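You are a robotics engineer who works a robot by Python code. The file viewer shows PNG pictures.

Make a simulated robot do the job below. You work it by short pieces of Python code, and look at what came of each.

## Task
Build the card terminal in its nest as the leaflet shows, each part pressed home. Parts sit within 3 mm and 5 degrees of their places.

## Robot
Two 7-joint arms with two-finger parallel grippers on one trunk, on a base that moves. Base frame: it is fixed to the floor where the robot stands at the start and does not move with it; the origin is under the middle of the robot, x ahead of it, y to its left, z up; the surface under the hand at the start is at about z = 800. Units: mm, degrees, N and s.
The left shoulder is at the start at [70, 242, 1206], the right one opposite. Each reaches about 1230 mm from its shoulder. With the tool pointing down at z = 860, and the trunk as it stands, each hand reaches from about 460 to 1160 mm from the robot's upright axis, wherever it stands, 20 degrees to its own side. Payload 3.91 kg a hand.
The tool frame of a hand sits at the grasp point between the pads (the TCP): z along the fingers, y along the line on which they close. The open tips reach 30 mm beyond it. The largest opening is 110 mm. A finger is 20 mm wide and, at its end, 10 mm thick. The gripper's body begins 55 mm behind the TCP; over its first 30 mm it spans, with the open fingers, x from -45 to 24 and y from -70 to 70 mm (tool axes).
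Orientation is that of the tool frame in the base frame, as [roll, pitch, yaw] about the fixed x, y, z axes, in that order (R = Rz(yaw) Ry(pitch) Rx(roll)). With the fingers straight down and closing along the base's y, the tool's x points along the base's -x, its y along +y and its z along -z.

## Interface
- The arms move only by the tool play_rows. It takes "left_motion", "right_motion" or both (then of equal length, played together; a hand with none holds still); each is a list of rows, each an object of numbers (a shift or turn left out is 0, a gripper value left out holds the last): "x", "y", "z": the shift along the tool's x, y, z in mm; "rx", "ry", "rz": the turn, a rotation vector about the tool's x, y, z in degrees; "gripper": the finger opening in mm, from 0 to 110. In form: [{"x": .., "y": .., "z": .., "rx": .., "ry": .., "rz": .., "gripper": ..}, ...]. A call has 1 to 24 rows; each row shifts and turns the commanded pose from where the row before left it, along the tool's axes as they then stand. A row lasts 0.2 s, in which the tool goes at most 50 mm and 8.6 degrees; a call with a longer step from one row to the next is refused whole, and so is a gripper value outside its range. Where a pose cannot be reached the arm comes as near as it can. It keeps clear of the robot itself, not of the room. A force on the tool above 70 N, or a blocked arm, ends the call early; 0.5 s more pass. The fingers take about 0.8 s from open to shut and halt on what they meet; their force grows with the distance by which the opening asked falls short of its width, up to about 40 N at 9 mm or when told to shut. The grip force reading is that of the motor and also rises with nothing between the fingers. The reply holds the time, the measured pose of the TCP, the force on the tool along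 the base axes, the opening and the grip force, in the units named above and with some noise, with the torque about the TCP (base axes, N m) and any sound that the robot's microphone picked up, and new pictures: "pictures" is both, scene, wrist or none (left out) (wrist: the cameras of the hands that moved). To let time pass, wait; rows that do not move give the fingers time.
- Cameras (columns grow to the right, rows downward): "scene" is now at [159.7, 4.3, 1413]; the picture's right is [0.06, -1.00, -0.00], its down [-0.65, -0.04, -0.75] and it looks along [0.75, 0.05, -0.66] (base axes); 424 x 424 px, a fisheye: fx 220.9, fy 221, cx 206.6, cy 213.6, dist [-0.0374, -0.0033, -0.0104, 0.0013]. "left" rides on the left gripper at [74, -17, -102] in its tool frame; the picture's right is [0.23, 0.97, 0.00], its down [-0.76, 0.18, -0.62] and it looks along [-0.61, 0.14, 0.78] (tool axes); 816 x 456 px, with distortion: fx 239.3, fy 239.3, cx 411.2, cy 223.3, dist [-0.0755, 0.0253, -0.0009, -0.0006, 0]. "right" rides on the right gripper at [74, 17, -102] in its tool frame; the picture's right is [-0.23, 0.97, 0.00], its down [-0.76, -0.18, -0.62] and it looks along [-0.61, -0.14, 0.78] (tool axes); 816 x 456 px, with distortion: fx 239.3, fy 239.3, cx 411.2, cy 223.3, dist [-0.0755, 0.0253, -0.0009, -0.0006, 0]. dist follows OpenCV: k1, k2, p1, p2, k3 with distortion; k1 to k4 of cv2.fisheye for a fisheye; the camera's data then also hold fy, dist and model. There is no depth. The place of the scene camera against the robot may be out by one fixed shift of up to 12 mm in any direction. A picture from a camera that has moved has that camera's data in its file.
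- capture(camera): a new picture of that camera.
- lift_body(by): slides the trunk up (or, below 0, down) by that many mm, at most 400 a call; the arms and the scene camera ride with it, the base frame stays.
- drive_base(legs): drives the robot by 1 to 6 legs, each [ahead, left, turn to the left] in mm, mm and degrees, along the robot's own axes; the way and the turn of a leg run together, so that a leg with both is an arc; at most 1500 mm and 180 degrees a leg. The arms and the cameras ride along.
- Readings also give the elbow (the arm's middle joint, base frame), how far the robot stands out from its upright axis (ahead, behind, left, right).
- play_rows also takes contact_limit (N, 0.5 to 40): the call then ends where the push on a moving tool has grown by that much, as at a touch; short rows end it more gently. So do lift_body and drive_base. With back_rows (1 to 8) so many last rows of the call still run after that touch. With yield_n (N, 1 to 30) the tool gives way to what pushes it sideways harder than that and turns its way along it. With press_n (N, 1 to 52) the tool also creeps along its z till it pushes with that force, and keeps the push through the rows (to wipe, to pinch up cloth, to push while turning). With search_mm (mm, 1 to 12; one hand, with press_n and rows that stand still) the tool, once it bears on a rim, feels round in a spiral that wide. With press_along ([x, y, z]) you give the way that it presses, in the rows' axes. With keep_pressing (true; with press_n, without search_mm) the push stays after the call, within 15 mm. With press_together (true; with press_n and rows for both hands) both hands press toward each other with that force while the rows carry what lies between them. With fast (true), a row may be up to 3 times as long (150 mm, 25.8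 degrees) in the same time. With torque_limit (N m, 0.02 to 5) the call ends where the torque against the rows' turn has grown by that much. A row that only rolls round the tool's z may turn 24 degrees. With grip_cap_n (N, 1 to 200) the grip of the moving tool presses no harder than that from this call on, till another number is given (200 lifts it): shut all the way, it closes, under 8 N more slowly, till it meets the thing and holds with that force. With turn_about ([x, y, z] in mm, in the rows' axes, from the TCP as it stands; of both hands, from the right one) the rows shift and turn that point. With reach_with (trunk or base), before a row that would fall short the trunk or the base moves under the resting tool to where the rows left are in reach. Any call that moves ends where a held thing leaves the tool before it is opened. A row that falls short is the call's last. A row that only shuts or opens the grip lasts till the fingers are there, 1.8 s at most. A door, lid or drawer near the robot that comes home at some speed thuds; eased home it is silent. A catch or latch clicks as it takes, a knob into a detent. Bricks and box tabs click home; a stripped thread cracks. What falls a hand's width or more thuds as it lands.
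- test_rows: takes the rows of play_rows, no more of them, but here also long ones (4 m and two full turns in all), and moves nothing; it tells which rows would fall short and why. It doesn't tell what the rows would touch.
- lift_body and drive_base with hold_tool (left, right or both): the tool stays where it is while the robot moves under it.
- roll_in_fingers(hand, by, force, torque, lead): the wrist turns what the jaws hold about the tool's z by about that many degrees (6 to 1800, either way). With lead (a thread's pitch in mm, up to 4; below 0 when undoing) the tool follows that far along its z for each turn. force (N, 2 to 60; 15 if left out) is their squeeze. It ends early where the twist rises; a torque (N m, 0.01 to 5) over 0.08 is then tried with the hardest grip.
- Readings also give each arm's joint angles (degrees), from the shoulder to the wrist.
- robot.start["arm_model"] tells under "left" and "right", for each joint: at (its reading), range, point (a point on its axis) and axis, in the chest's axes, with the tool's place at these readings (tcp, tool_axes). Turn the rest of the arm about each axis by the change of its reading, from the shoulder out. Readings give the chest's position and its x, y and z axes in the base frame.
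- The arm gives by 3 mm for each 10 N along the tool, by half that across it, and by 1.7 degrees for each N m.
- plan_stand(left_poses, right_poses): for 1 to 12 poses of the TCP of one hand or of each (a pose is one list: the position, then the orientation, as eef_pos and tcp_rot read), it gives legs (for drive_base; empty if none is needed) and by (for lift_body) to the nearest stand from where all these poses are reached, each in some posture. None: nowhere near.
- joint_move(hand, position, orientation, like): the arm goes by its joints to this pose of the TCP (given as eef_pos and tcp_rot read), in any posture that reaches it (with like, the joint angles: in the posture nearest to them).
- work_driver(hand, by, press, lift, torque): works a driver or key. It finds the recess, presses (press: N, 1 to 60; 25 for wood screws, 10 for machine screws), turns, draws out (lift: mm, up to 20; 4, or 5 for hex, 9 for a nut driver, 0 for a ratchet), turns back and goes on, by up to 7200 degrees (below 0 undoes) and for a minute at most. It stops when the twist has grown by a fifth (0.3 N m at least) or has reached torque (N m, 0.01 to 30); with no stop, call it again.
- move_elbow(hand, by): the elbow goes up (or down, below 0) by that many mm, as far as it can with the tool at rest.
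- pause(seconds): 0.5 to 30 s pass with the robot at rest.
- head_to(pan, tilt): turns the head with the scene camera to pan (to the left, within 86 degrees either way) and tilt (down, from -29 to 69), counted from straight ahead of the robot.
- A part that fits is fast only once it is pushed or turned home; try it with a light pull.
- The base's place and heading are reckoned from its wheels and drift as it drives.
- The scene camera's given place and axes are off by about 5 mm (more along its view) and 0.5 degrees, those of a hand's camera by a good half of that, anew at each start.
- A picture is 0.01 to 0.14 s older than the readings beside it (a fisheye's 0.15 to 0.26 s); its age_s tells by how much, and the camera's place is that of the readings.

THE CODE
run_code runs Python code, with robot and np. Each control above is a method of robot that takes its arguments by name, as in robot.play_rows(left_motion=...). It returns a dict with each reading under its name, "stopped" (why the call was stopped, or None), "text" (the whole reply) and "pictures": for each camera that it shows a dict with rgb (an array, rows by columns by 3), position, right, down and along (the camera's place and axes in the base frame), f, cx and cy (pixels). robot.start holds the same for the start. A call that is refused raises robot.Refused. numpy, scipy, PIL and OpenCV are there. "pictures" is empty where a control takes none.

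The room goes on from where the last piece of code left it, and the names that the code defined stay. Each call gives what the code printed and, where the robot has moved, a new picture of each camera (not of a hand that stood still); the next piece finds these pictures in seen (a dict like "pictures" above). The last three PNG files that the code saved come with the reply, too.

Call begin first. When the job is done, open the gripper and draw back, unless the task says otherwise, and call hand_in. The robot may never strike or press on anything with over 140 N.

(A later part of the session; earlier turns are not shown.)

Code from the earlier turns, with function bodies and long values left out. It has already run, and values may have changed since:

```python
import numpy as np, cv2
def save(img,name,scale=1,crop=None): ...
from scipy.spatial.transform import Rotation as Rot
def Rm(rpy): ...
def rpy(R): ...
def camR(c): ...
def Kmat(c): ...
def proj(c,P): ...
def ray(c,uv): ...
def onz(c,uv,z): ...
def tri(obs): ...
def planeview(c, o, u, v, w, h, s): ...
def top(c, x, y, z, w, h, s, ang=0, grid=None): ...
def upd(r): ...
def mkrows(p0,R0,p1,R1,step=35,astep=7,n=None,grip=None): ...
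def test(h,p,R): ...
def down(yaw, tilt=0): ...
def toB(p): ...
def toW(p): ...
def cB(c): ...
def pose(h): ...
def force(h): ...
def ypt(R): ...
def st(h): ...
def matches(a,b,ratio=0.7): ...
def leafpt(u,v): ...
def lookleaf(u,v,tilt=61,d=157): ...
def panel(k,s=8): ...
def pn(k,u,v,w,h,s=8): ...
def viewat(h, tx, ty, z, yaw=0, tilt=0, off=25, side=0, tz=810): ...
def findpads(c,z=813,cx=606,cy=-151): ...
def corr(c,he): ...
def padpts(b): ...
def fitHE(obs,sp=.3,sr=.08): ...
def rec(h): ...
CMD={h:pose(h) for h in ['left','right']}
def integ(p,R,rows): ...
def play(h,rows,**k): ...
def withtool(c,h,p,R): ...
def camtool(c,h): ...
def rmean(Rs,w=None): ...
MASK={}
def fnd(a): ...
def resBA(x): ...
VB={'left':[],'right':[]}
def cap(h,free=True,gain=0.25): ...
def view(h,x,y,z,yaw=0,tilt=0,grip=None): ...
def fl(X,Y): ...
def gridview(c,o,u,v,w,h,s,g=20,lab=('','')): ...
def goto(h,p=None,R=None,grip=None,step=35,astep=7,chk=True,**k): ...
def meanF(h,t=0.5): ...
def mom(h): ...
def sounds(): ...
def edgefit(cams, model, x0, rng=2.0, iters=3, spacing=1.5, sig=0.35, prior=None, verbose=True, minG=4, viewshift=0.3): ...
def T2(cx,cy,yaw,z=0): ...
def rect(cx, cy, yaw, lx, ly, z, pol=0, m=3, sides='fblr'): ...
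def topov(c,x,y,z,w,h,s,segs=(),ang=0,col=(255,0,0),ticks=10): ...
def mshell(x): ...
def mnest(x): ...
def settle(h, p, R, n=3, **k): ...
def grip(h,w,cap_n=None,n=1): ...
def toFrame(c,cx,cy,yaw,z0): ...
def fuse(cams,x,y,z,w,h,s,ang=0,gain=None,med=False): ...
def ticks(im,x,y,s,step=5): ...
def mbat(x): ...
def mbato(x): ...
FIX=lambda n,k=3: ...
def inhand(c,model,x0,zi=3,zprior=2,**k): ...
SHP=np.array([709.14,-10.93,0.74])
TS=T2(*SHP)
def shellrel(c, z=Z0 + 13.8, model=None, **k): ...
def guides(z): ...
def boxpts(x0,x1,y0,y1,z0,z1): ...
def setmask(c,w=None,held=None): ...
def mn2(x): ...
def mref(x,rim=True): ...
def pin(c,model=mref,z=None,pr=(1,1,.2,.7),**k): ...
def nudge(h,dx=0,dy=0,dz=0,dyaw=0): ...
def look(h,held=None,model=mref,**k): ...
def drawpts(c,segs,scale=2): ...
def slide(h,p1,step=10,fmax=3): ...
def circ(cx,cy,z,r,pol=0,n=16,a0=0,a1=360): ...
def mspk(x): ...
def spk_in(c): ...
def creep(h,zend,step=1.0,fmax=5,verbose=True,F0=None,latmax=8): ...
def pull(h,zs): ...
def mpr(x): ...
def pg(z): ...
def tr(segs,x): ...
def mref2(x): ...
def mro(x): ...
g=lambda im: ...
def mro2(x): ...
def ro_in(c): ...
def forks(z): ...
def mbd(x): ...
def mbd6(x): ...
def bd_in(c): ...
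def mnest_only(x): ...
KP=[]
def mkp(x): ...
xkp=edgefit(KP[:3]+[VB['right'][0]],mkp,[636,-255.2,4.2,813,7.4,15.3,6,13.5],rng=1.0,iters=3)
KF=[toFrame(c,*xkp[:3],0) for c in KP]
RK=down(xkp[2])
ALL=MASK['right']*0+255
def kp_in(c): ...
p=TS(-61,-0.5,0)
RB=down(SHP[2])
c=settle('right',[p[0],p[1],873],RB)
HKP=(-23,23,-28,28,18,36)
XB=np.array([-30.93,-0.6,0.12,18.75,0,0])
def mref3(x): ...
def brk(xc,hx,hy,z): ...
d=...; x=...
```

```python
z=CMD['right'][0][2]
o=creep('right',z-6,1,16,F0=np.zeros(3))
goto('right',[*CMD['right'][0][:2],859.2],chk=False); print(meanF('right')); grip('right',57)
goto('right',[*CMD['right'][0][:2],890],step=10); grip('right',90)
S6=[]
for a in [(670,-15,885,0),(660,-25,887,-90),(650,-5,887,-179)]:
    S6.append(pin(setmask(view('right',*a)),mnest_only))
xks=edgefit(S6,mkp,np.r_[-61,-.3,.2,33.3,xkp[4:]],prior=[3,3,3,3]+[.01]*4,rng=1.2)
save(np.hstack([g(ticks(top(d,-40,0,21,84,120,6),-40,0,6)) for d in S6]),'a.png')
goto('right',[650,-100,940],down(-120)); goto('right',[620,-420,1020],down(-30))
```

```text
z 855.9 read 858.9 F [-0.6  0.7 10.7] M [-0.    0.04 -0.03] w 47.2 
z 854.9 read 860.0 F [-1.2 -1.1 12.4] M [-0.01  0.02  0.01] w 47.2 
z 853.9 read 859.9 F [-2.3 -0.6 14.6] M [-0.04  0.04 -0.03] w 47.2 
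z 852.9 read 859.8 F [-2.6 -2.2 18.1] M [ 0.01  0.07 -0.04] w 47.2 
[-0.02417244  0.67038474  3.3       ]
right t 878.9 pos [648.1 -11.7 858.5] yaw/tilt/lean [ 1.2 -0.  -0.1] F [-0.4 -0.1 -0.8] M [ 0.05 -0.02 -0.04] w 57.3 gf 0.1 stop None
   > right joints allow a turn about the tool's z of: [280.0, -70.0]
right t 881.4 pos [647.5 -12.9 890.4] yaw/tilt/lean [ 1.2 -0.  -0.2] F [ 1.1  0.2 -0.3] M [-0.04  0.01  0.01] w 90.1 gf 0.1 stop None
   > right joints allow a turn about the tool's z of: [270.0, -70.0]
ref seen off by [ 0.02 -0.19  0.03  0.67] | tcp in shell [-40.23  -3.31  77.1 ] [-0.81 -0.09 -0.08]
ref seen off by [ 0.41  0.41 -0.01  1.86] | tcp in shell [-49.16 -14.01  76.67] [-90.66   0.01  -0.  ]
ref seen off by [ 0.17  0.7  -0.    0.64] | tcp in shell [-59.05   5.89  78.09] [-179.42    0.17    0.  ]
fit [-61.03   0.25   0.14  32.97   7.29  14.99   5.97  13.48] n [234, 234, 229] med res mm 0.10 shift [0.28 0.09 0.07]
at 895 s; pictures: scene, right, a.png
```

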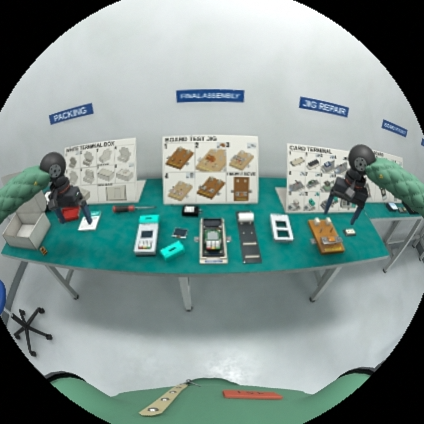

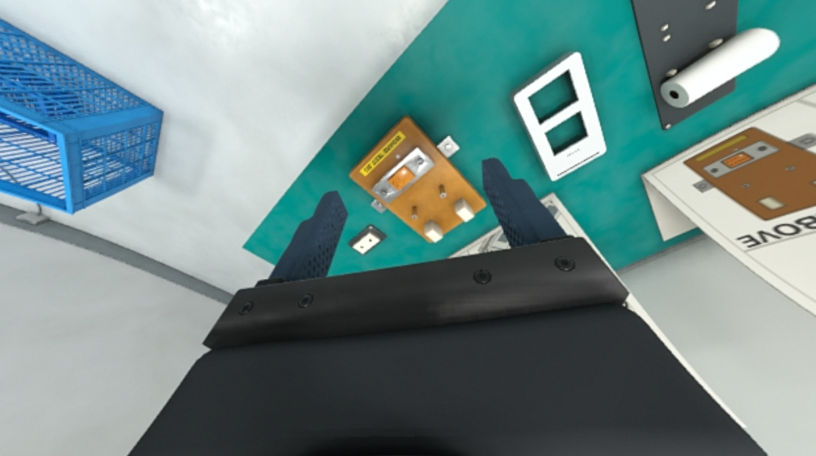

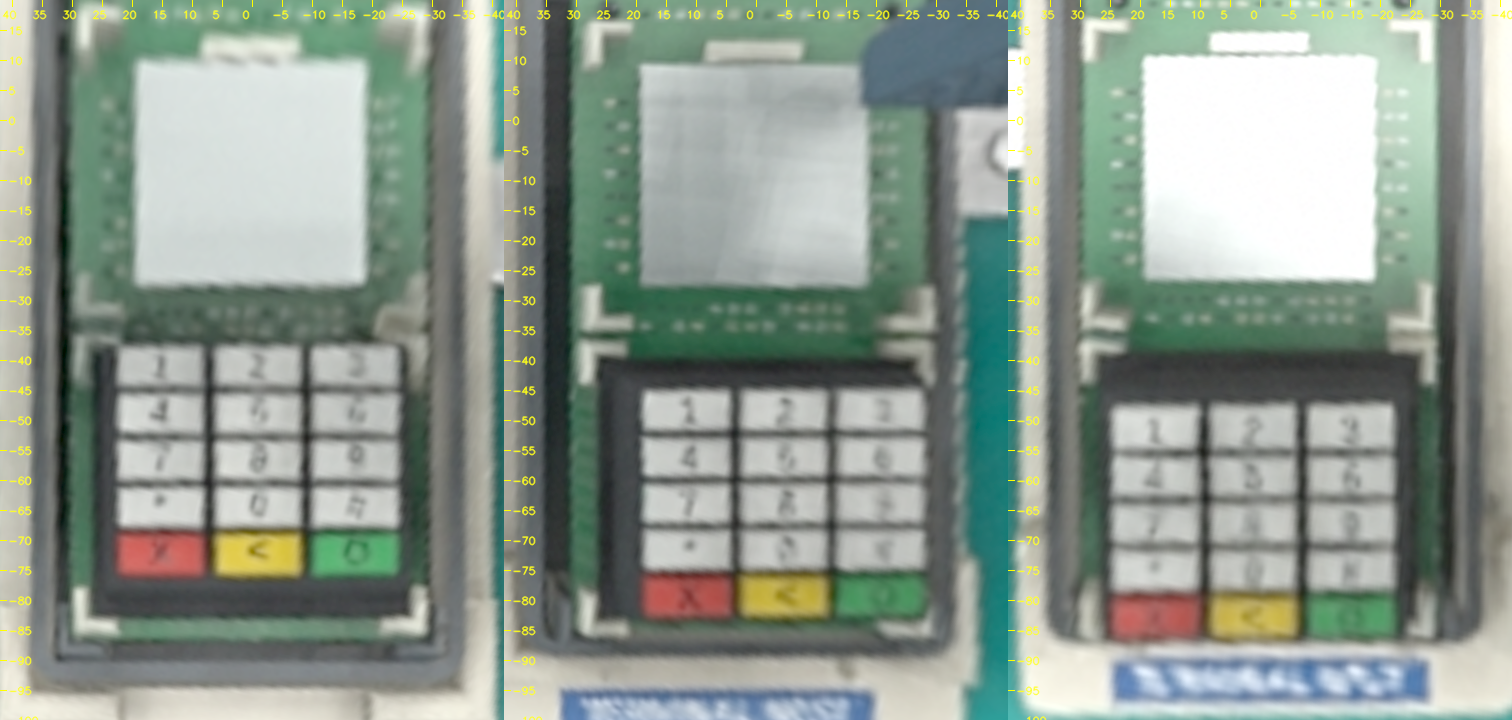

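```python
DP=[]
goto('left',[740,200,940],down(0),grip=80)
for a in [(770,108,875,-10),(742,125,878,80),(722,112,878,170),(745,110,880,80,0),(748,108,878,-10,25)]:
    DP.append(setmask(view('left',*a)))
save(np.vstack([np.hstack([g(topov(c,742,110,805,70,64,7,ang=-10,ticks=5)) for c in DP[:3]]),np.hstack([g(topov(c,742,110,805,70,64,7,ang=-10,ticks=5)) for c in DP[3:]+[VB['left'][3]]])]),'a.png')
c=DP[4]; uv=proj(c,[742,110,803]).astype(int); save(c['rgb'][uv[1]-50:uv[1]+50,uv[0]-60:uv[0]+60][::-1,::-1].copy(),'b.png',6)
```

```text
at 914 s; pictures: scene, left, a.png, b.png
```

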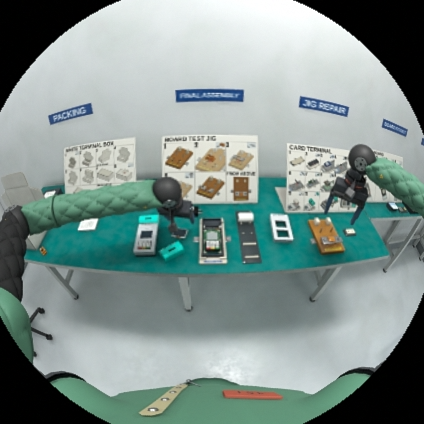

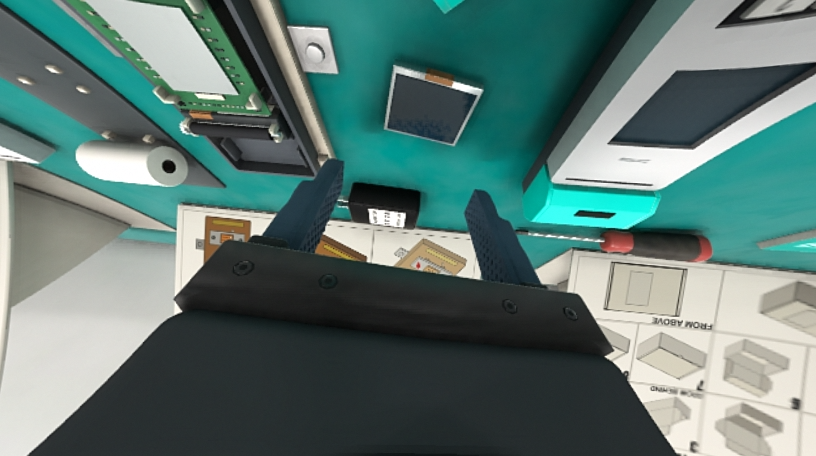

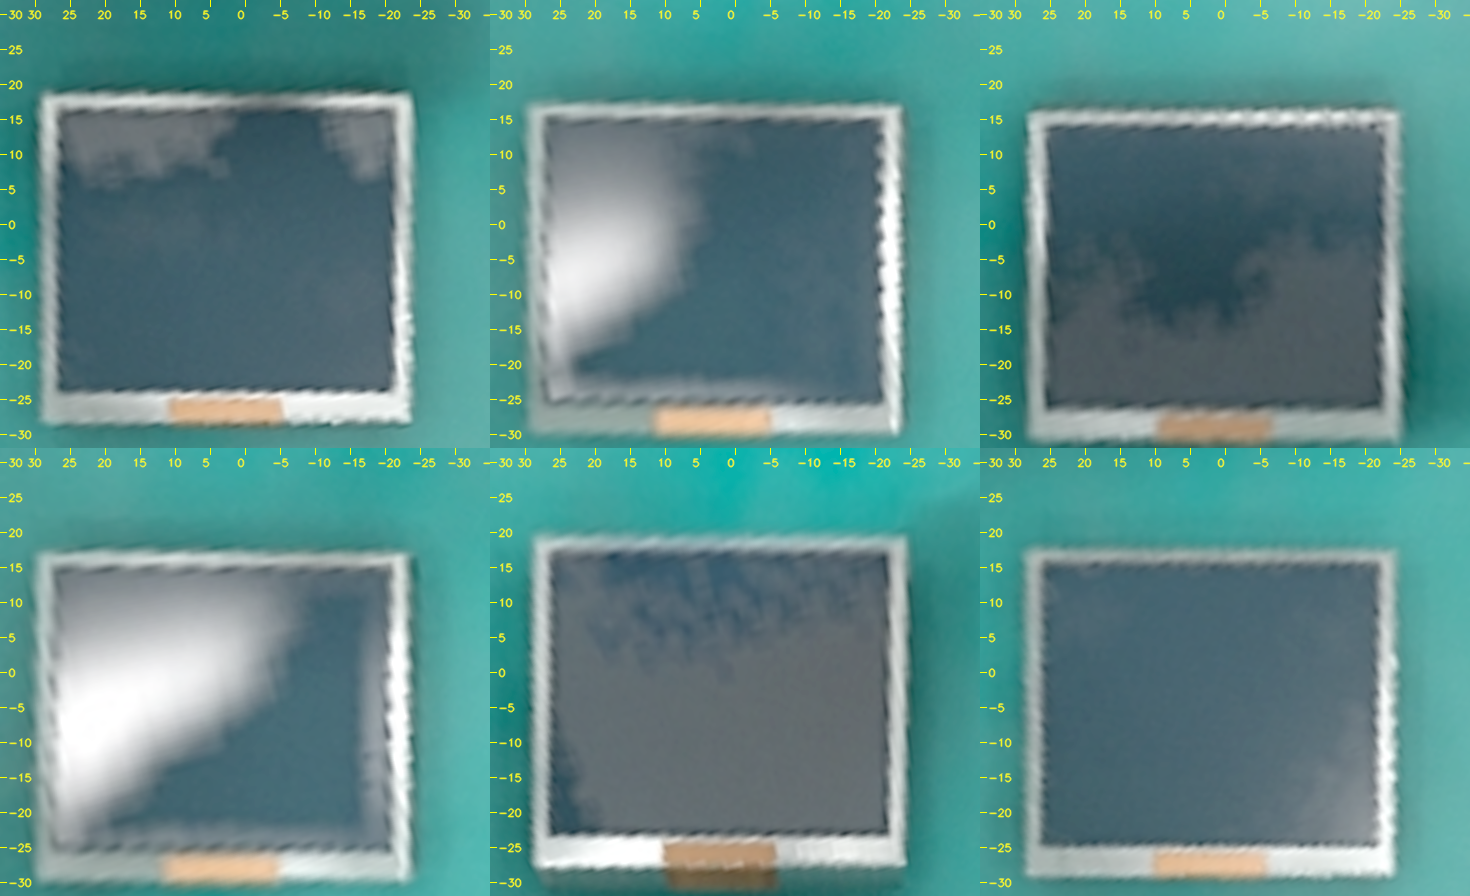

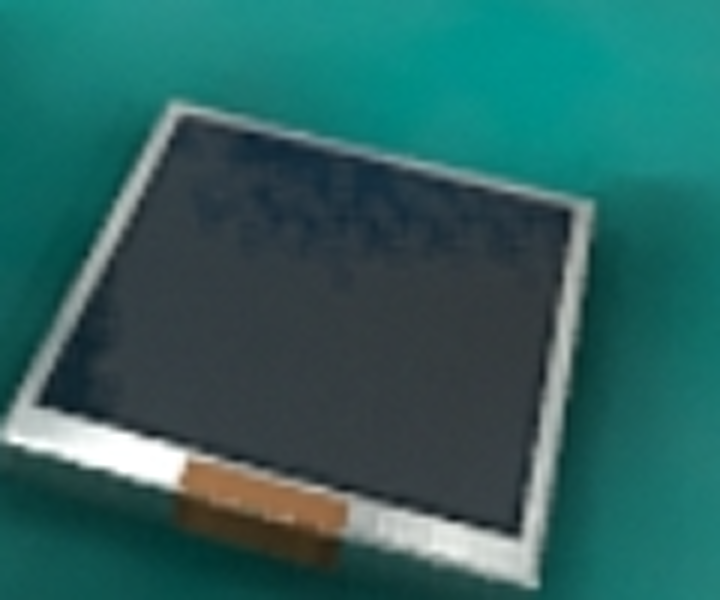

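```python
def mdp(x):
    cx,cy,yaw,z,lx,ly,so,sx,sy=x; p=T2(cx,cy,yaw)(so,0,0)
    return rect(p[0],p[1],yaw,sx,sy,z,-1,2)+rect(cx,cy,yaw,lx,ly,z,1,2,'flr')
def mdpo(x): return mdp(x)+rect(*x[:3],x[4],x[5],x[3],1,2,'b')
xd=edgefit([DP[0],DP[2],DP[1],VB['left'][3]],mdpo,[736.3,113.3,-10.2,807,46.5,52.5,1.1,40,48],rng=1.0,iters=3,sig=0.25)
RD=down(xd[2])
goto('left',[xd[0],xd[1],872],RD,grip=68)
c=settle('left',[xd[0],xd[1],846],RD)
x=inhand(setmask(c),mdp,xd,rng=1.2,zprior=1,sig=0.25)
o=creep('left',832,3,2.5)
x=inhand(setmask(cap('left')),mdp,xd,rng=1.2,zprior=1,sig=0.25)
grip('left',0,13)
goto('left',[xd[0],xd[1],850],step=6); upd(robot.pause(seconds=0.5)); c=cap('left')
def dp_in(c):
    y=ypt(c['tR']); c=dict(c); c['mask']=ALL
    return inhand(c,lambda x:mdp(x)[:4],np.r_[c['tp'][:2],y[0],c['tp'][2]-25.2,xd[4:]],rng=1.2,zprior=1,sig=0.25)
x=dp_in(c)
save(g(topov(c,*x[:2],x[3],76,64,9,mdpo(x),ang=x[2],ticks=5)),'a.png')
```

```text
fit [736.36 112.9  -10.   808.53  46.02  51.9    1.19  39.92  47.32] n [220, 220, 214, 219] med res mm 0.10 shift [0.39 0.47 0.44]
fit [736.19 112.7  -10.01 808.19  46.02  51.9    1.19  39.92  47.32] n [189] med res mm 0.10 shift [0. 0. 0.]
in hand (fwd,left,up) [ -0.17  -0.29 -37.63] dyaw -0.08 tilt/lean [ 0.13 -0.12]
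fit [735.62 112.8   -9.96 808.01  46.02  51.9    1.19  39.92  47.32] n [189] med res mm 0.10 shift [0. 0. 0.]
in hand (fwd,left,up) [ -0.83  -0.33 -24.8 ] dyaw -0.09 tilt/lean [ 0.06 -0.08]
left t 929.3 pos [736.5 112.8 833. ] yaw/tilt/lean [-10.   -0.3   0.1] F [0.6 0.6 0.9] M [-0.02 -0.   -0.01] w 51.5 gf 11.2 stop None
   > left joints allow a turn about the tool's z of: [50.0, -310.0]
fit [735.69 113.12 -10.08 825.48  46.02  51.9    1.19  39.92  47.32] n [102] med res mm 0.10 shift [0. 0. 0.]
in hand (fwd,left,up) [ -0.61   0.13 -24.87] dyaw -0.08 tilt/lean [-0.3   0.11]
at 931 s; pictures: scene, left, a.png
```

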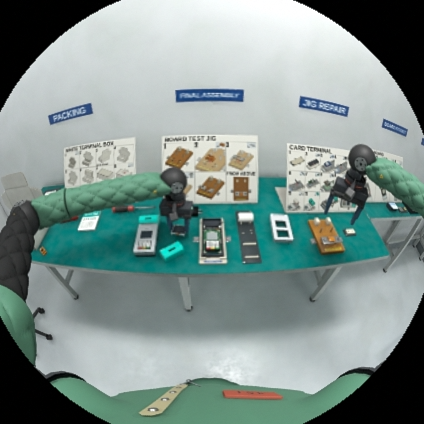

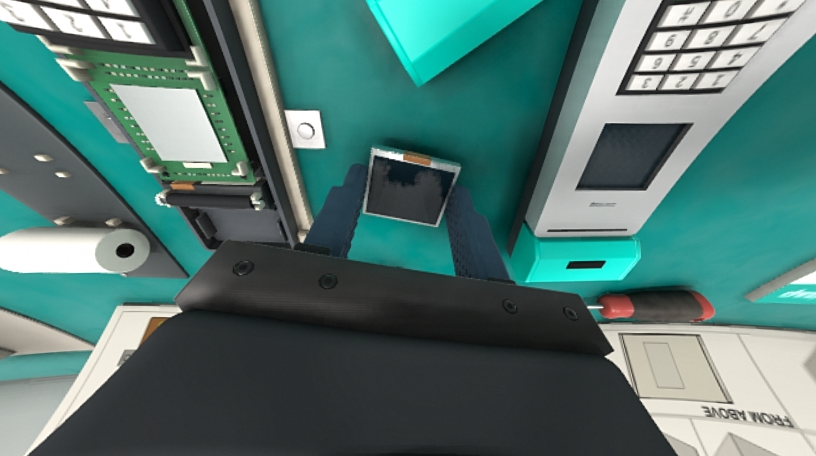

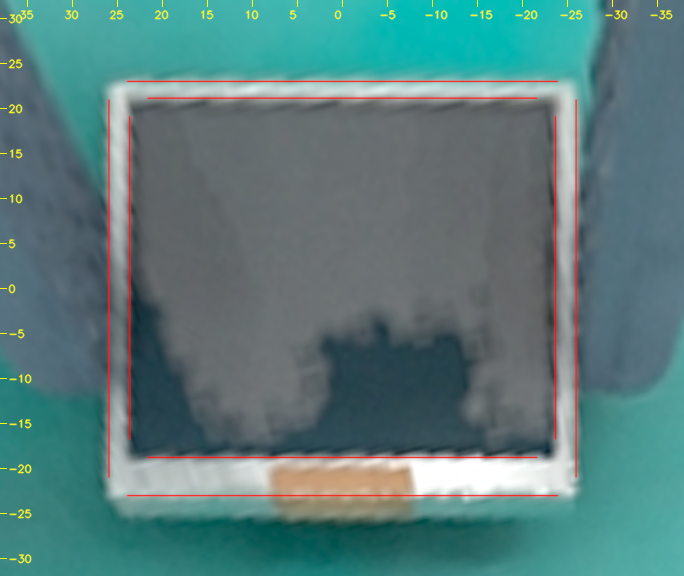

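```python
XB=edgefit(S6,lambda x:mbd6(x)[-4:],[-30.9,0.2,0.1,18.75,0,0],prior=[2,2,.5,.3,.01,.01],rng=1.2)
def mref4(x): return mref(x,False)+tr(mkp(xks),x)
goto('left',[736,113,895],step=15); p=TS(-8.3,0.1,0); RB=down(SHP[2]+0.2)
goto('left',[p[0],p[1],895],RB,step=25)
c=settle('left',[p[0],p[1],873],RB)
HD=(-25,25,-27,27,23,34)
d=pin(setmask(c,held=HD),mref4); x=dp_in(d)
save(g(topov(d,-20,0,25,90,100,8,brk(52.1,24.6,27.7,25))),'a.png')
print(T2(*XB[:3])(22.1,0,0))
```

```text
fit [-31.08   0.16  -0.    18.72   0.     0.  ] n [90, 82, 90] med res mm 0.10 shift [0.69 0.29 0.91]
ref seen off by [ 0.95  0.34  0.   -1.  ] | tcp in shell [-8.86 -0.56 66.06] [ 0.08  0.01 -0.04]
fit [-9.4  -0.52  0.09 41.33 46.02 51.9   1.19 39.92 47.32] n [102] med res mm 0.10 shift [0. 0. 0.]
in hand (fwd,left,up) [ -0.54   0.04 -24.73] dyaw 0.01 tilt/lean [ 0.01 -0.04]
[-8.98466406  0.15356194  0.        ]
at 938 s; pictures: scene, left, a.png
```

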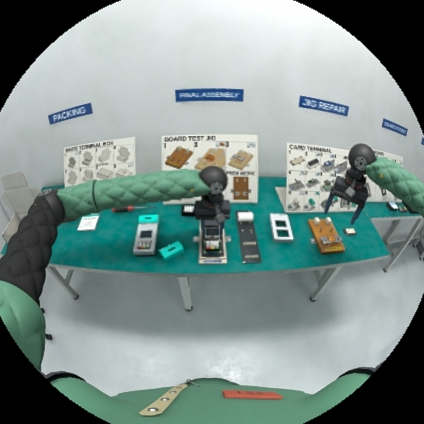

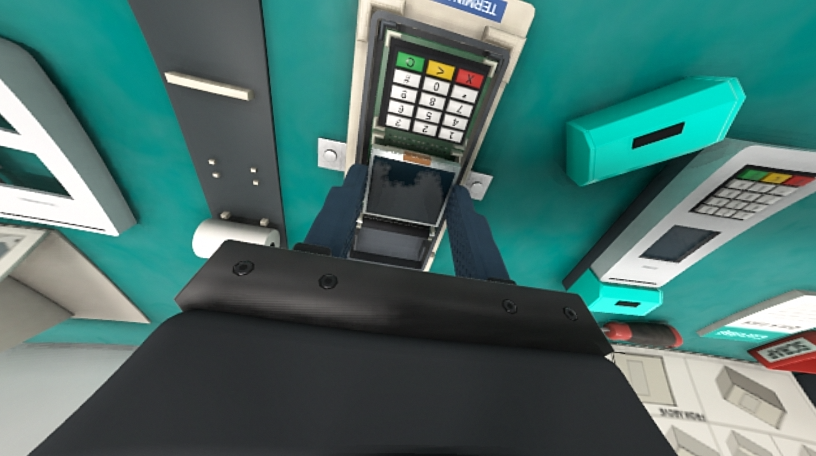

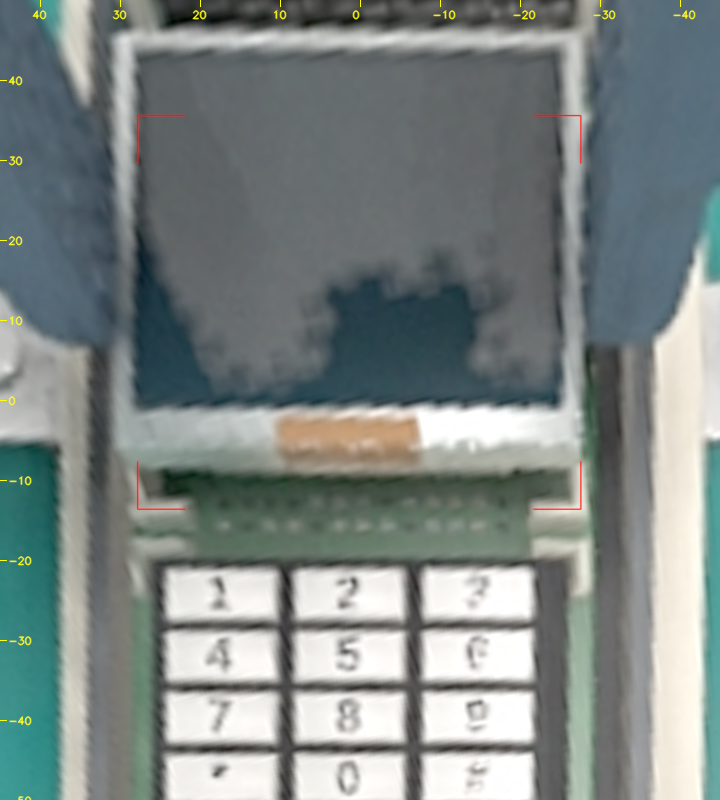

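```python
nudge('left',0.4,0.65,-3,-0.05); d=look('left',HD,mref4); x=dp_in(d)
nudge('left',0.7*(-8.98-x[0]),0.7*(0.15-x[1]),-2.5,0); d=look('left',HD,mref4); x=dp_in(d)
if abs(x[0]+8.98)<0.6 and abs(x[1]-0.15)<0.6:
    z=CMD['left'][0][2]
    o=creep('left',z-13,0.8,7); d=look('left',HD,mref4); x=dp_in(d)
```

```text
ref seen off by [ 0.46 -0.01  0.02 -0.76] | tcp in shell [-8.85  0.57 63.49] [ 0.11  0.03 -0.02]
fit [-9.39  0.62  0.15 38.78 46.02 51.9   1.19 39.92 47.32] n [102] med res mm 0.10 shift [0. 0. 0.]
in hand (fwd,left,up) [ -0.54   0.05 -24.72] dyaw 0.04 tilt/lean [ 0.03 -0.02]
ref seen off by [ 1.33  0.59 -0.01 -0.81] | tcp in shell [-8.84 -0.23 60.9 ] [ 0.1  -0.03 -0.04]
fit [-9.37 -0.19  0.13 36.13 46.02 51.9   1.19 39.92 47.32] n [102] med res mm 0.10 shift [0. 0. 0.]
in hand (fwd,left,up) [ -0.53   0.05 -24.77] dyaw 0.03 tilt/lean [-0.03 -0.04]
z 861.9 read 862.5 F [ 1.3 -0.7  0.8] M [-0.01  0.03  0.02] w 51.5 
z 860.3 read 862.1 F [ 1.1 -1.2  1.9] M [-0.02  0.03  0.  ] w 51.5 ['heard: snap']
z 859.5 read 862.1 F [ 1.1 -1.   4.3] M [-0.02 -0.    0.03] w 51.5 
z 858.7 read 860.6 F [1.2 0.9 6.6] M [0.04 0.04 0.03] w 51.5 
z 857.9 read 860.6 F [ 0.8 -1.2  6.6] M [0.06 0.02 0.02] w 51.5 
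z 857.1 read 860.6 F [ 0.1 -0.4  8.6] M [-0.01  0.02  0.02] w 51.5 
ref seen off by [ 0.72  0.45  0.   -2.47] | tcp in shell [-8.61 -0.13 53.71] [ 0.06 -0.   -0.03]
fit [-9.11 -0.07  0.1  28.92 46.02 51.9   1.19 39.92 47.32] n [102] med res mm 0.10 shift [0. 0. 0.]
in hand (fwd,left,up) [ -0.5    0.06 -24.79] dyaw 0.04 tilt/lean [-0.   -0.03]
at 952 s; pictures: scene, left
```

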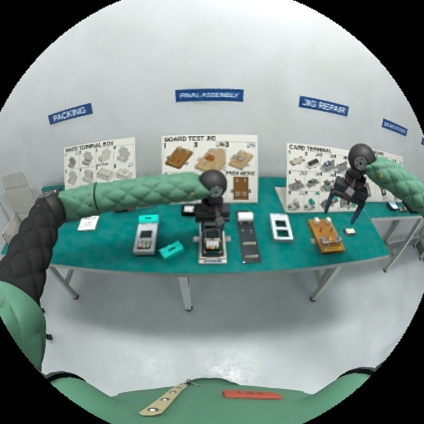

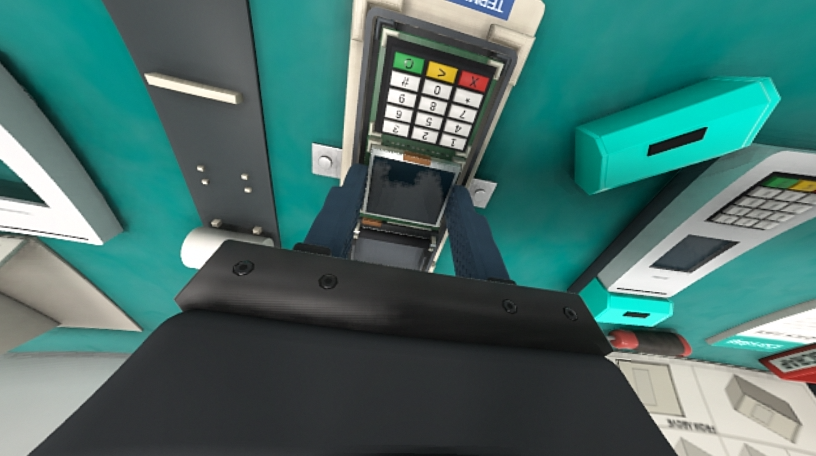

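```python
z=CMD['left'][0][2]
o=creep('left',z-2,1,11,F0=np.zeros(3))
goto('left',[*CMD['left'][0][:2],861],chk=False); print(meanF('left')); grip('left',62)
goto('left',[*CMD['left'][0][:2],890],step=10); grip('left',110)
S7=[]
for a in [(700,-5,888,0),(700,10,890,90),(700,-15,890,179)]:
    S7.append(pin(setmask(view('left',*a)),mref4))
xds=edgefit(S7,lambda x:mdp(x)[:4],np.r_[-9,0,0,28.8,xd[4:]],prior=[3,3,3,3]+[.01]*5,rng=1.2,sig=0.25)
xsh=edgefit(S7,lambda x:rect(x[0],x[1],x[2],x[3],x[4],x[5],-1,20),[0,0,0,184,76,13.8],rng=1.2,prior=[2,2,.5,.5,.5,.3])
save(np.hstack([g(ticks(top(d,0,0,14,90,200,5.5),0,0,5.5)) for d in S7]),'a.png')
goto('left',[700,60,960],down(100)); goto('left',[620,450,1000],down(20))
```

```text
z 856.1 read 860.3 F [-1.9 -0.7 10.3] M [ 0.    0.03 -0.04] w 51.5 
z 855.1 read 859.0 F [-0.7  0.1 10.3] M [ 0.   -0.01 -0.01] w 51.5 
[0.08293865 0.18199225 0.4       ]
left t 956.5 pos [700.9 -11.3 861.1] yaw/tilt/lean [ 0.8 -0.1  0. ] F [-0.9  0.2  0. ] M [-0.03  0.   -0.01] w 62.2 gf 0.0 stop None
   > left joints allow a turn about the tool's z of: [70.0, -290.0]
left t 958.9 pos [700.6 -10.9 889.4] yaw/tilt/lean [ 0.8 -0.2  0.2] F [-0.3 -0.9 -0.1] M [-0.   -0.01 -0.01] w 109.7 gf 0.0 stop None
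   > left joints allow a turn about the tool's z of: [70.0, -280.0]
ref seen off by [ 1.56  0.41  0.06 -0.15] | tcp in shell [-10.56   5.59  81.19] [-0.65  0.1   0.04]
ref seen off by [0.85 0.87 0.01 0.42] | tcp in shell [-9.29 20.74 81.65] [89.23  0.17  0.02]
ref seen off by [-0.24 -0.07  0.04 -0.42] | tcp in shell [-9.26 -4.18 81.87] [178.24   0.01   0.1 ]
fit [-8.38  0.2   0.09 28.91 46.02 51.9   1.19 39.92 47.32] n [102, 102, 102] med res mm 0.10 shift [0.68 0.05 0.13]
fit [ -0.32  -0.21  -0.02 183.54  76.55  13.28] n [228, 224, 212] med res mm 0.07 shift [0.34 0.74 1.09]
at 973 s; pictures: scene, left, a.png
```

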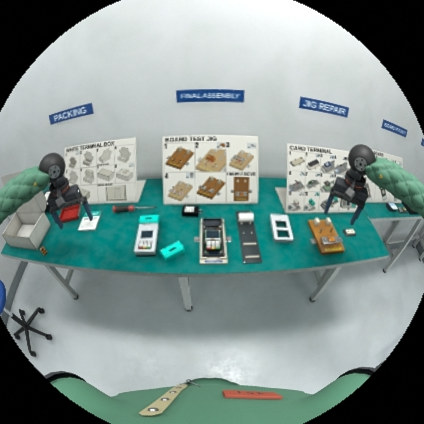

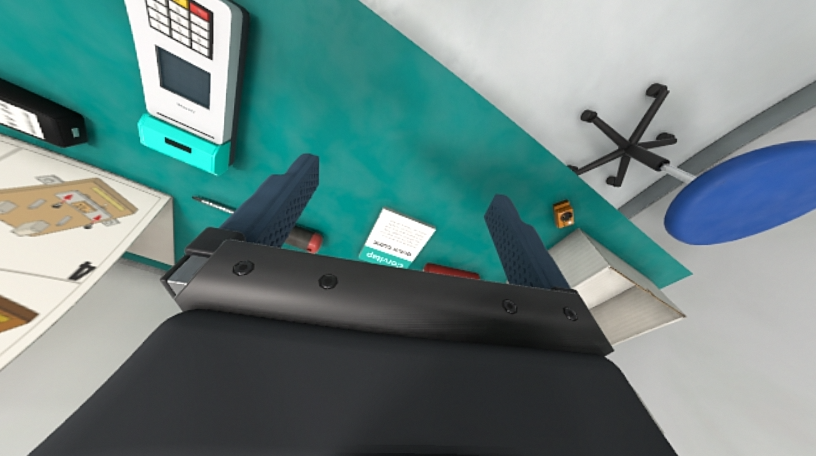

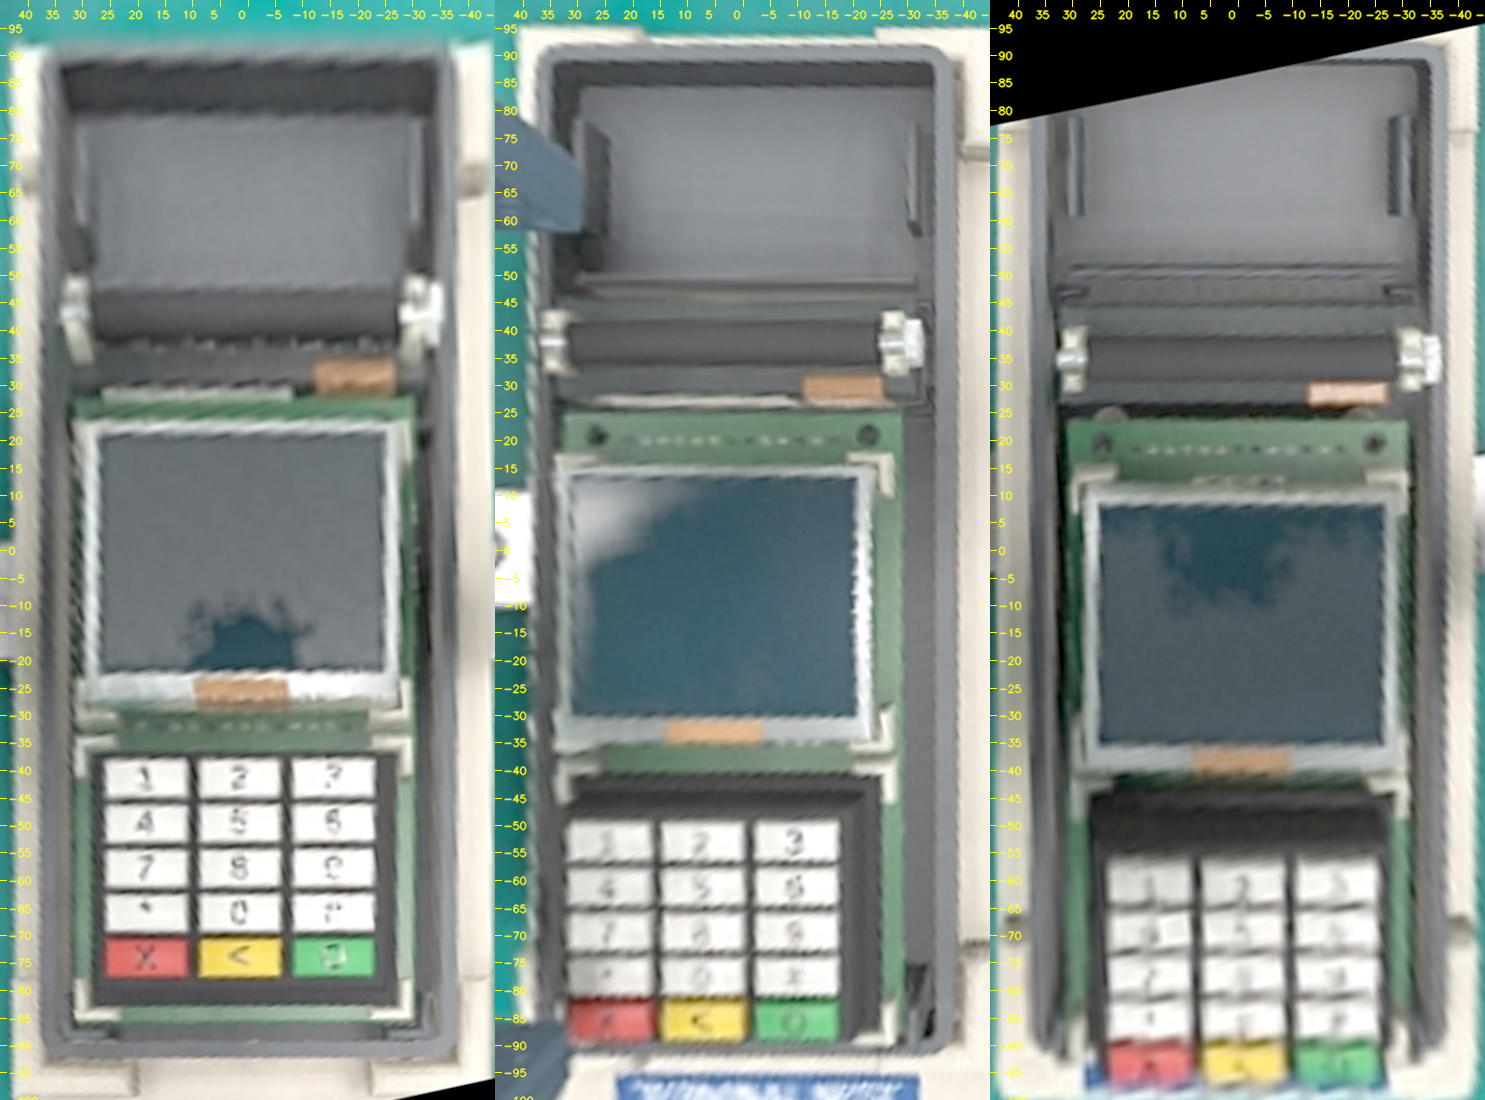

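```python
TP=[]
goto('right',[740,-290,930],down(-5),grip=104)
for a in [(750,-275,895,-5),(830,-285,895,-5),(755,-290,895,-95),(740,-265,895,-179),(755,-255,895,-95,30),(735,-275,893,-5,30)]:
    TP.append(setmask(view('right',*a)))
save(np.hstack([g(topov(c,755,-278,822,90,160,5.5,ang=-4.5)) for c in (TP[0],TP[2],TP[3])]),'a.png')
ims=[]
for c in TP[4:]:
    uv=proj(c,[755,-278,812]).astype(int); ims.append(c['rgb'][max(0,uv[1]-90):max(0,uv[1]-90)+170,uv[0]-130:uv[0]+130][::-1,::-1])
save(g(np.vstack(ims)),'b.png',4)
```

```text
at 991 s; pictures: scene, right, a.png, b.png
```

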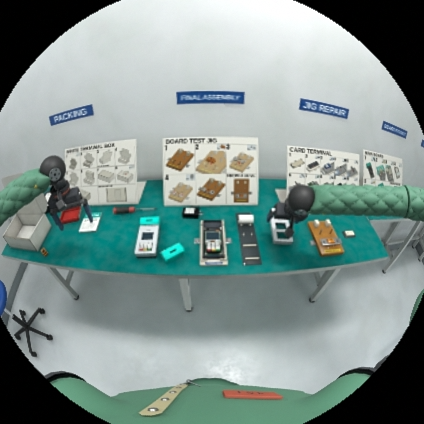

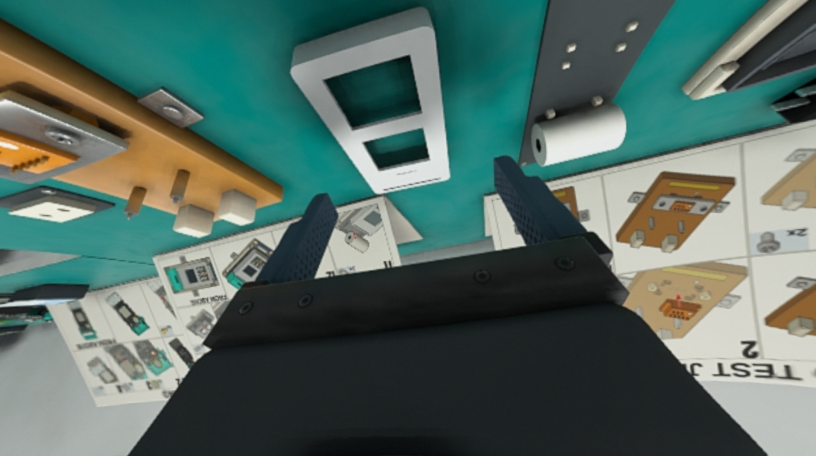

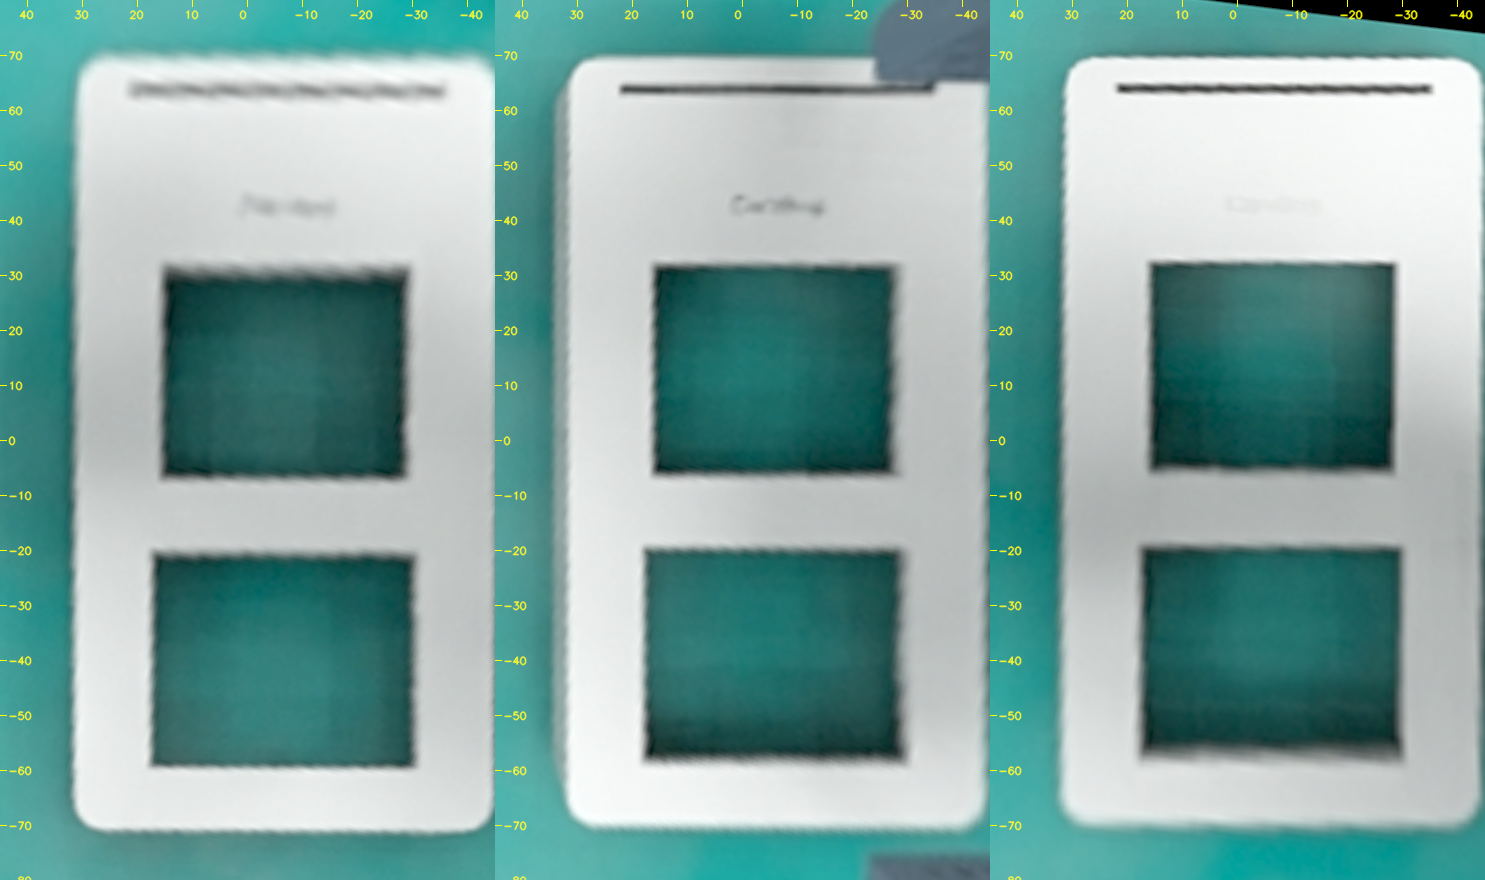

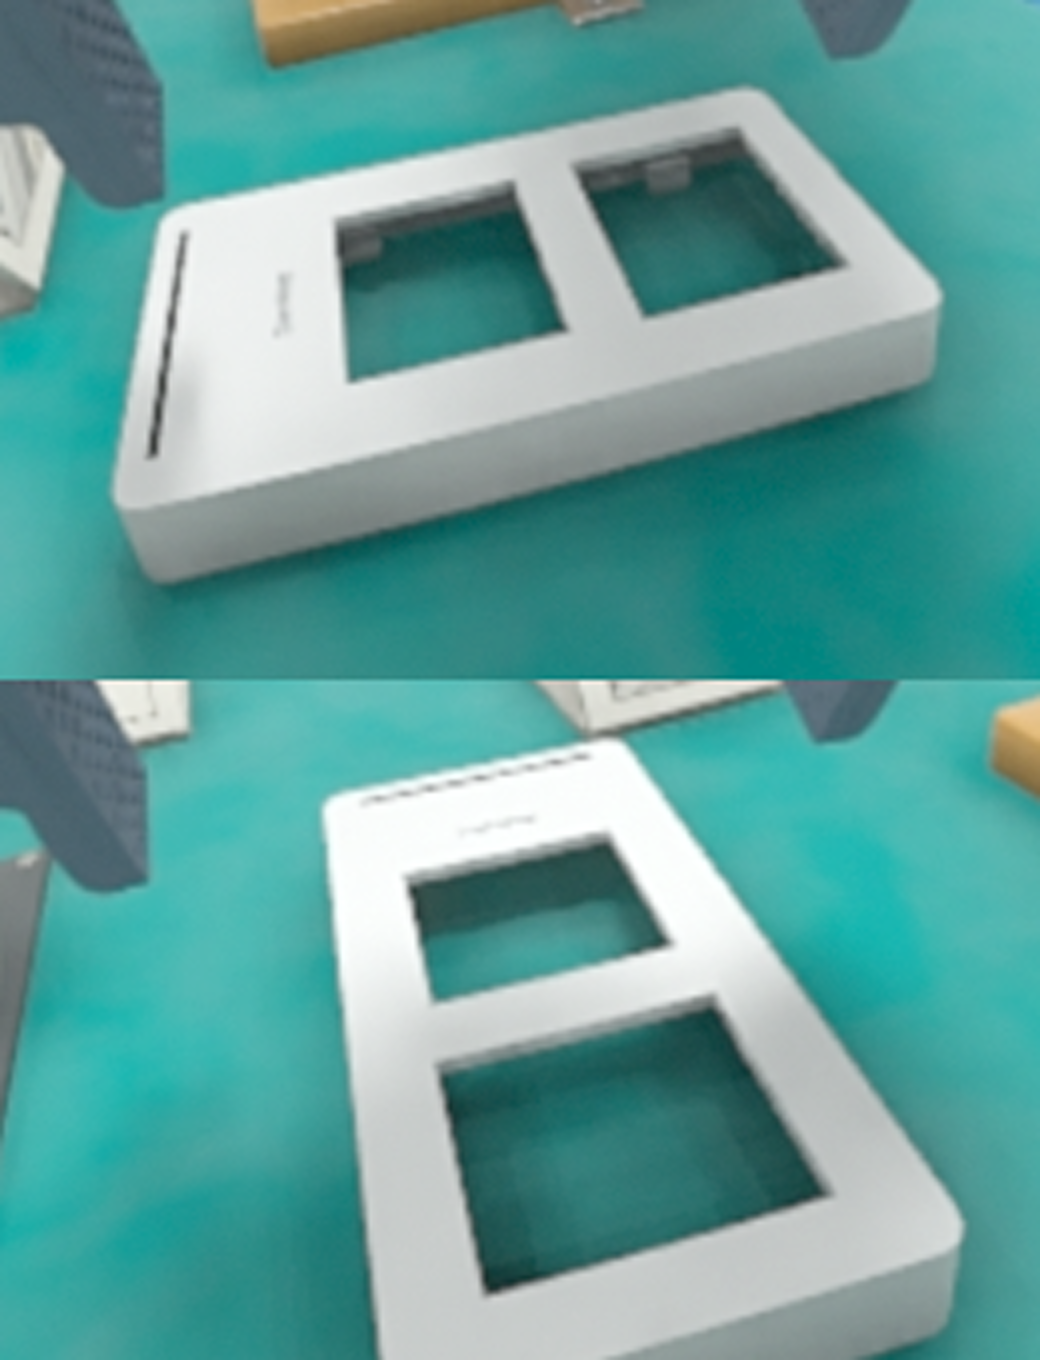

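```python
def mtp(x,R=None):
    cx,cy,yaw,z,L_,W_,k0,kl,kw,d0,dl,dw=x; T=T2(cx,cy,yaw); a=T(k0,0,0); b_=T(d0,0,0)
    return rect(cx,cy,yaw,L_,W_,z,1,7)+rect(a[0],a[1],yaw,kl,kw,z,-1,2)+rect(b_[0],b_[1],yaw,dl,dw,z,-1,2)
xt=edgefit(TP[:4],mtp,[754.2,-284.4,-4.7,821.5,140,76,-39,38.5,47.5,13,37.5,44.5],rng=1.3,iters=3,sig=0.25)
RT=down(xt[2])
goto('right',[xt[0],xt[1],890],RT,grip=94)
c=settle('right',[xt[0],xt[1],860],RT)
x=inhand(setmask(c),mtp,xt,rng=1.3,zprior=1,sig=0.25)
o=creep('right',838,4,2.5)
c=setmask(cap('right')); x=inhand(c,mtp,xt,rng=1.3,zprior=1,sig=0.25)
save(g(topov(c,*x[:2],x[3],96,160,6,mtp(x),ang=x[2])),'a.png')
```

```text
fit [ 753.75 -284.56   -4.8   820.56  141.13   76.99  -38.9    38.41   47.33   13.34   38.15   44.47] n [424, 274, 380, 429] med res mm 0.10 shift [0.3  0.31 1.25]
fit [ 753.62 -285.28   -4.84  821.2   141.13   76.99  -38.9    38.41   47.33   13.34   38.15   44.47] n [400] med res mm 0.18 shift [0. 0. 0.]
in hand (fwd,left,up) [ -0.01  -0.54 -38.78] dyaw 0.06 tilt/lean [ 0.19 -0.  ]
fit [ 753.81 -284.82   -4.83  820.17  141.13   76.99  -38.9    38.41   47.33   13.34   38.15   44.47] n [349] med res mm 0.22 shift [0. 0. 0.]
in hand (fwd,left,up) [ -0.56   0.29 -17.16] dyaw 0.07 tilt/lean [0.2  0.04]
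at 1003 s; pictures: scene, right, a.png
```

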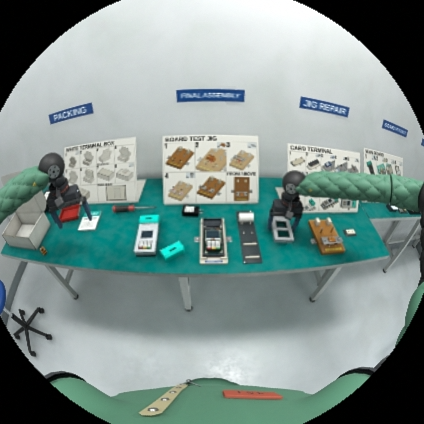

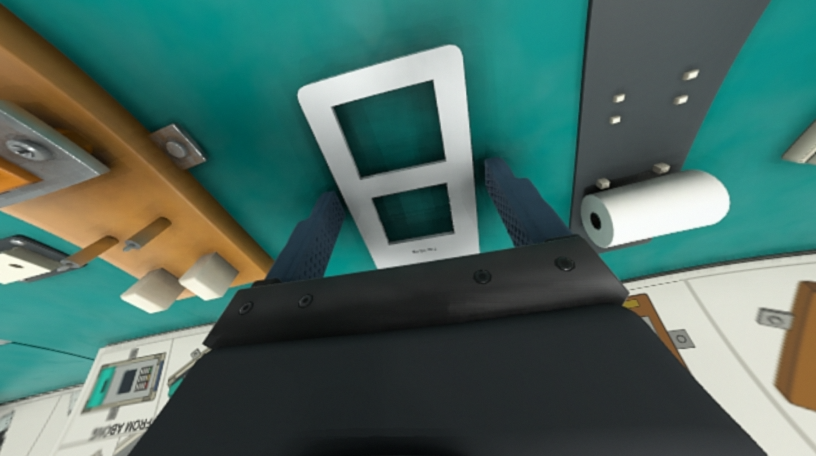

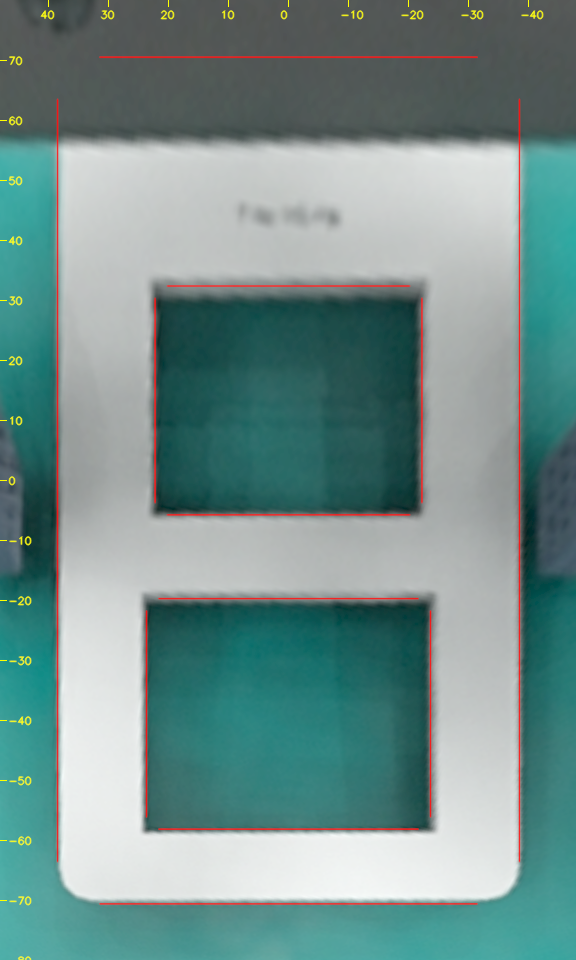

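```python
grip('right',0,22)
goto('right',[xt[0],xt[1],860],step=6); upd(robot.pause(seconds=0.5)); c=cap('right')
def lin(c):
    # undo the fit's log so that bright edges are not biased
    d=dict(c); d['rgb']=np.exp(c['rgb'].astype(np.float32)/100+3.3)-25; return d
def mtp6(x,clean=True):
    sg=rect(0,0,0,140,76,0,1,7,'blr')+rect(-39,0,0,39,48,0,-1,2,'b')+rect(13,0,0,38,45,0,-1,2,'b')+rect(-39,0,0,39,48,0,-1,2,'lr')+rect(13,0,0,38,45,0,-1,2,'lr')
    R=Rot.from_euler('ZYX',[x[2],x[4],x[5]],degrees=True).as_matrix(); o=np.array([x[0],x[1],x[3]])
    return [(R@np.array(a)+o,R@np.array(b_)+o,p_) for a,b_,p_ in sg]
def tp_in(c,free=True):
    y=ypt(c['tR']); c=lin(c); setmask(c,80)
    x=edgefit([c],mtp6,[c['tp'][0]-0.5,c['tp'][1],y[0],c['tp'][2]-16.5,-y[1],y[2]],prior=[3,3,3,3]+([3,.3] if free else [.01,.01]),viewshift=0,rng=1.3,sig=0.25)
    print('top shell from tcp',np.round(np.array([x[0],x[1],x[3]])-c['tp'],2),'tool',np.round(y,2)); return x
x=tp_in(c); x=tp_in(c,False)
save(topov(c,*x[:2],x[3],96,160,6,mtp6(x),ang=x[2]),'a.png')
```

```text
right t 1005.0 pos [ 753.4 -284.9  836.8] yaw/tilt/lean [-4.9 -0.  -0.2] F [0.3 0.2 0.1] M [-0.02 -0.01 -0.02] w 75.3 gf 19.4 stop None
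   > right joints allow a turn about the tool's z of: [290.0, -50.0]
fit [ 753.04 -283.99   -4.78  843.2     0.01   -1.1 ] n [285] med res mm 0.10 shift [0. 0. 0.]
top shell from tcp [ -0.81   0.24 -16.27] tool [-4.87 -0.05 -0.22]
fit [ 753.   -284.09   -4.75  843.38    0.05   -0.22] n [285] med res mm 0.11 shift [0. 0. 0.]
top shell from tcp [ -0.85   0.14 -16.09] tool [-4.87 -0.05 -0.22]
at 1007 s; pictures: scene, right, a.png
```

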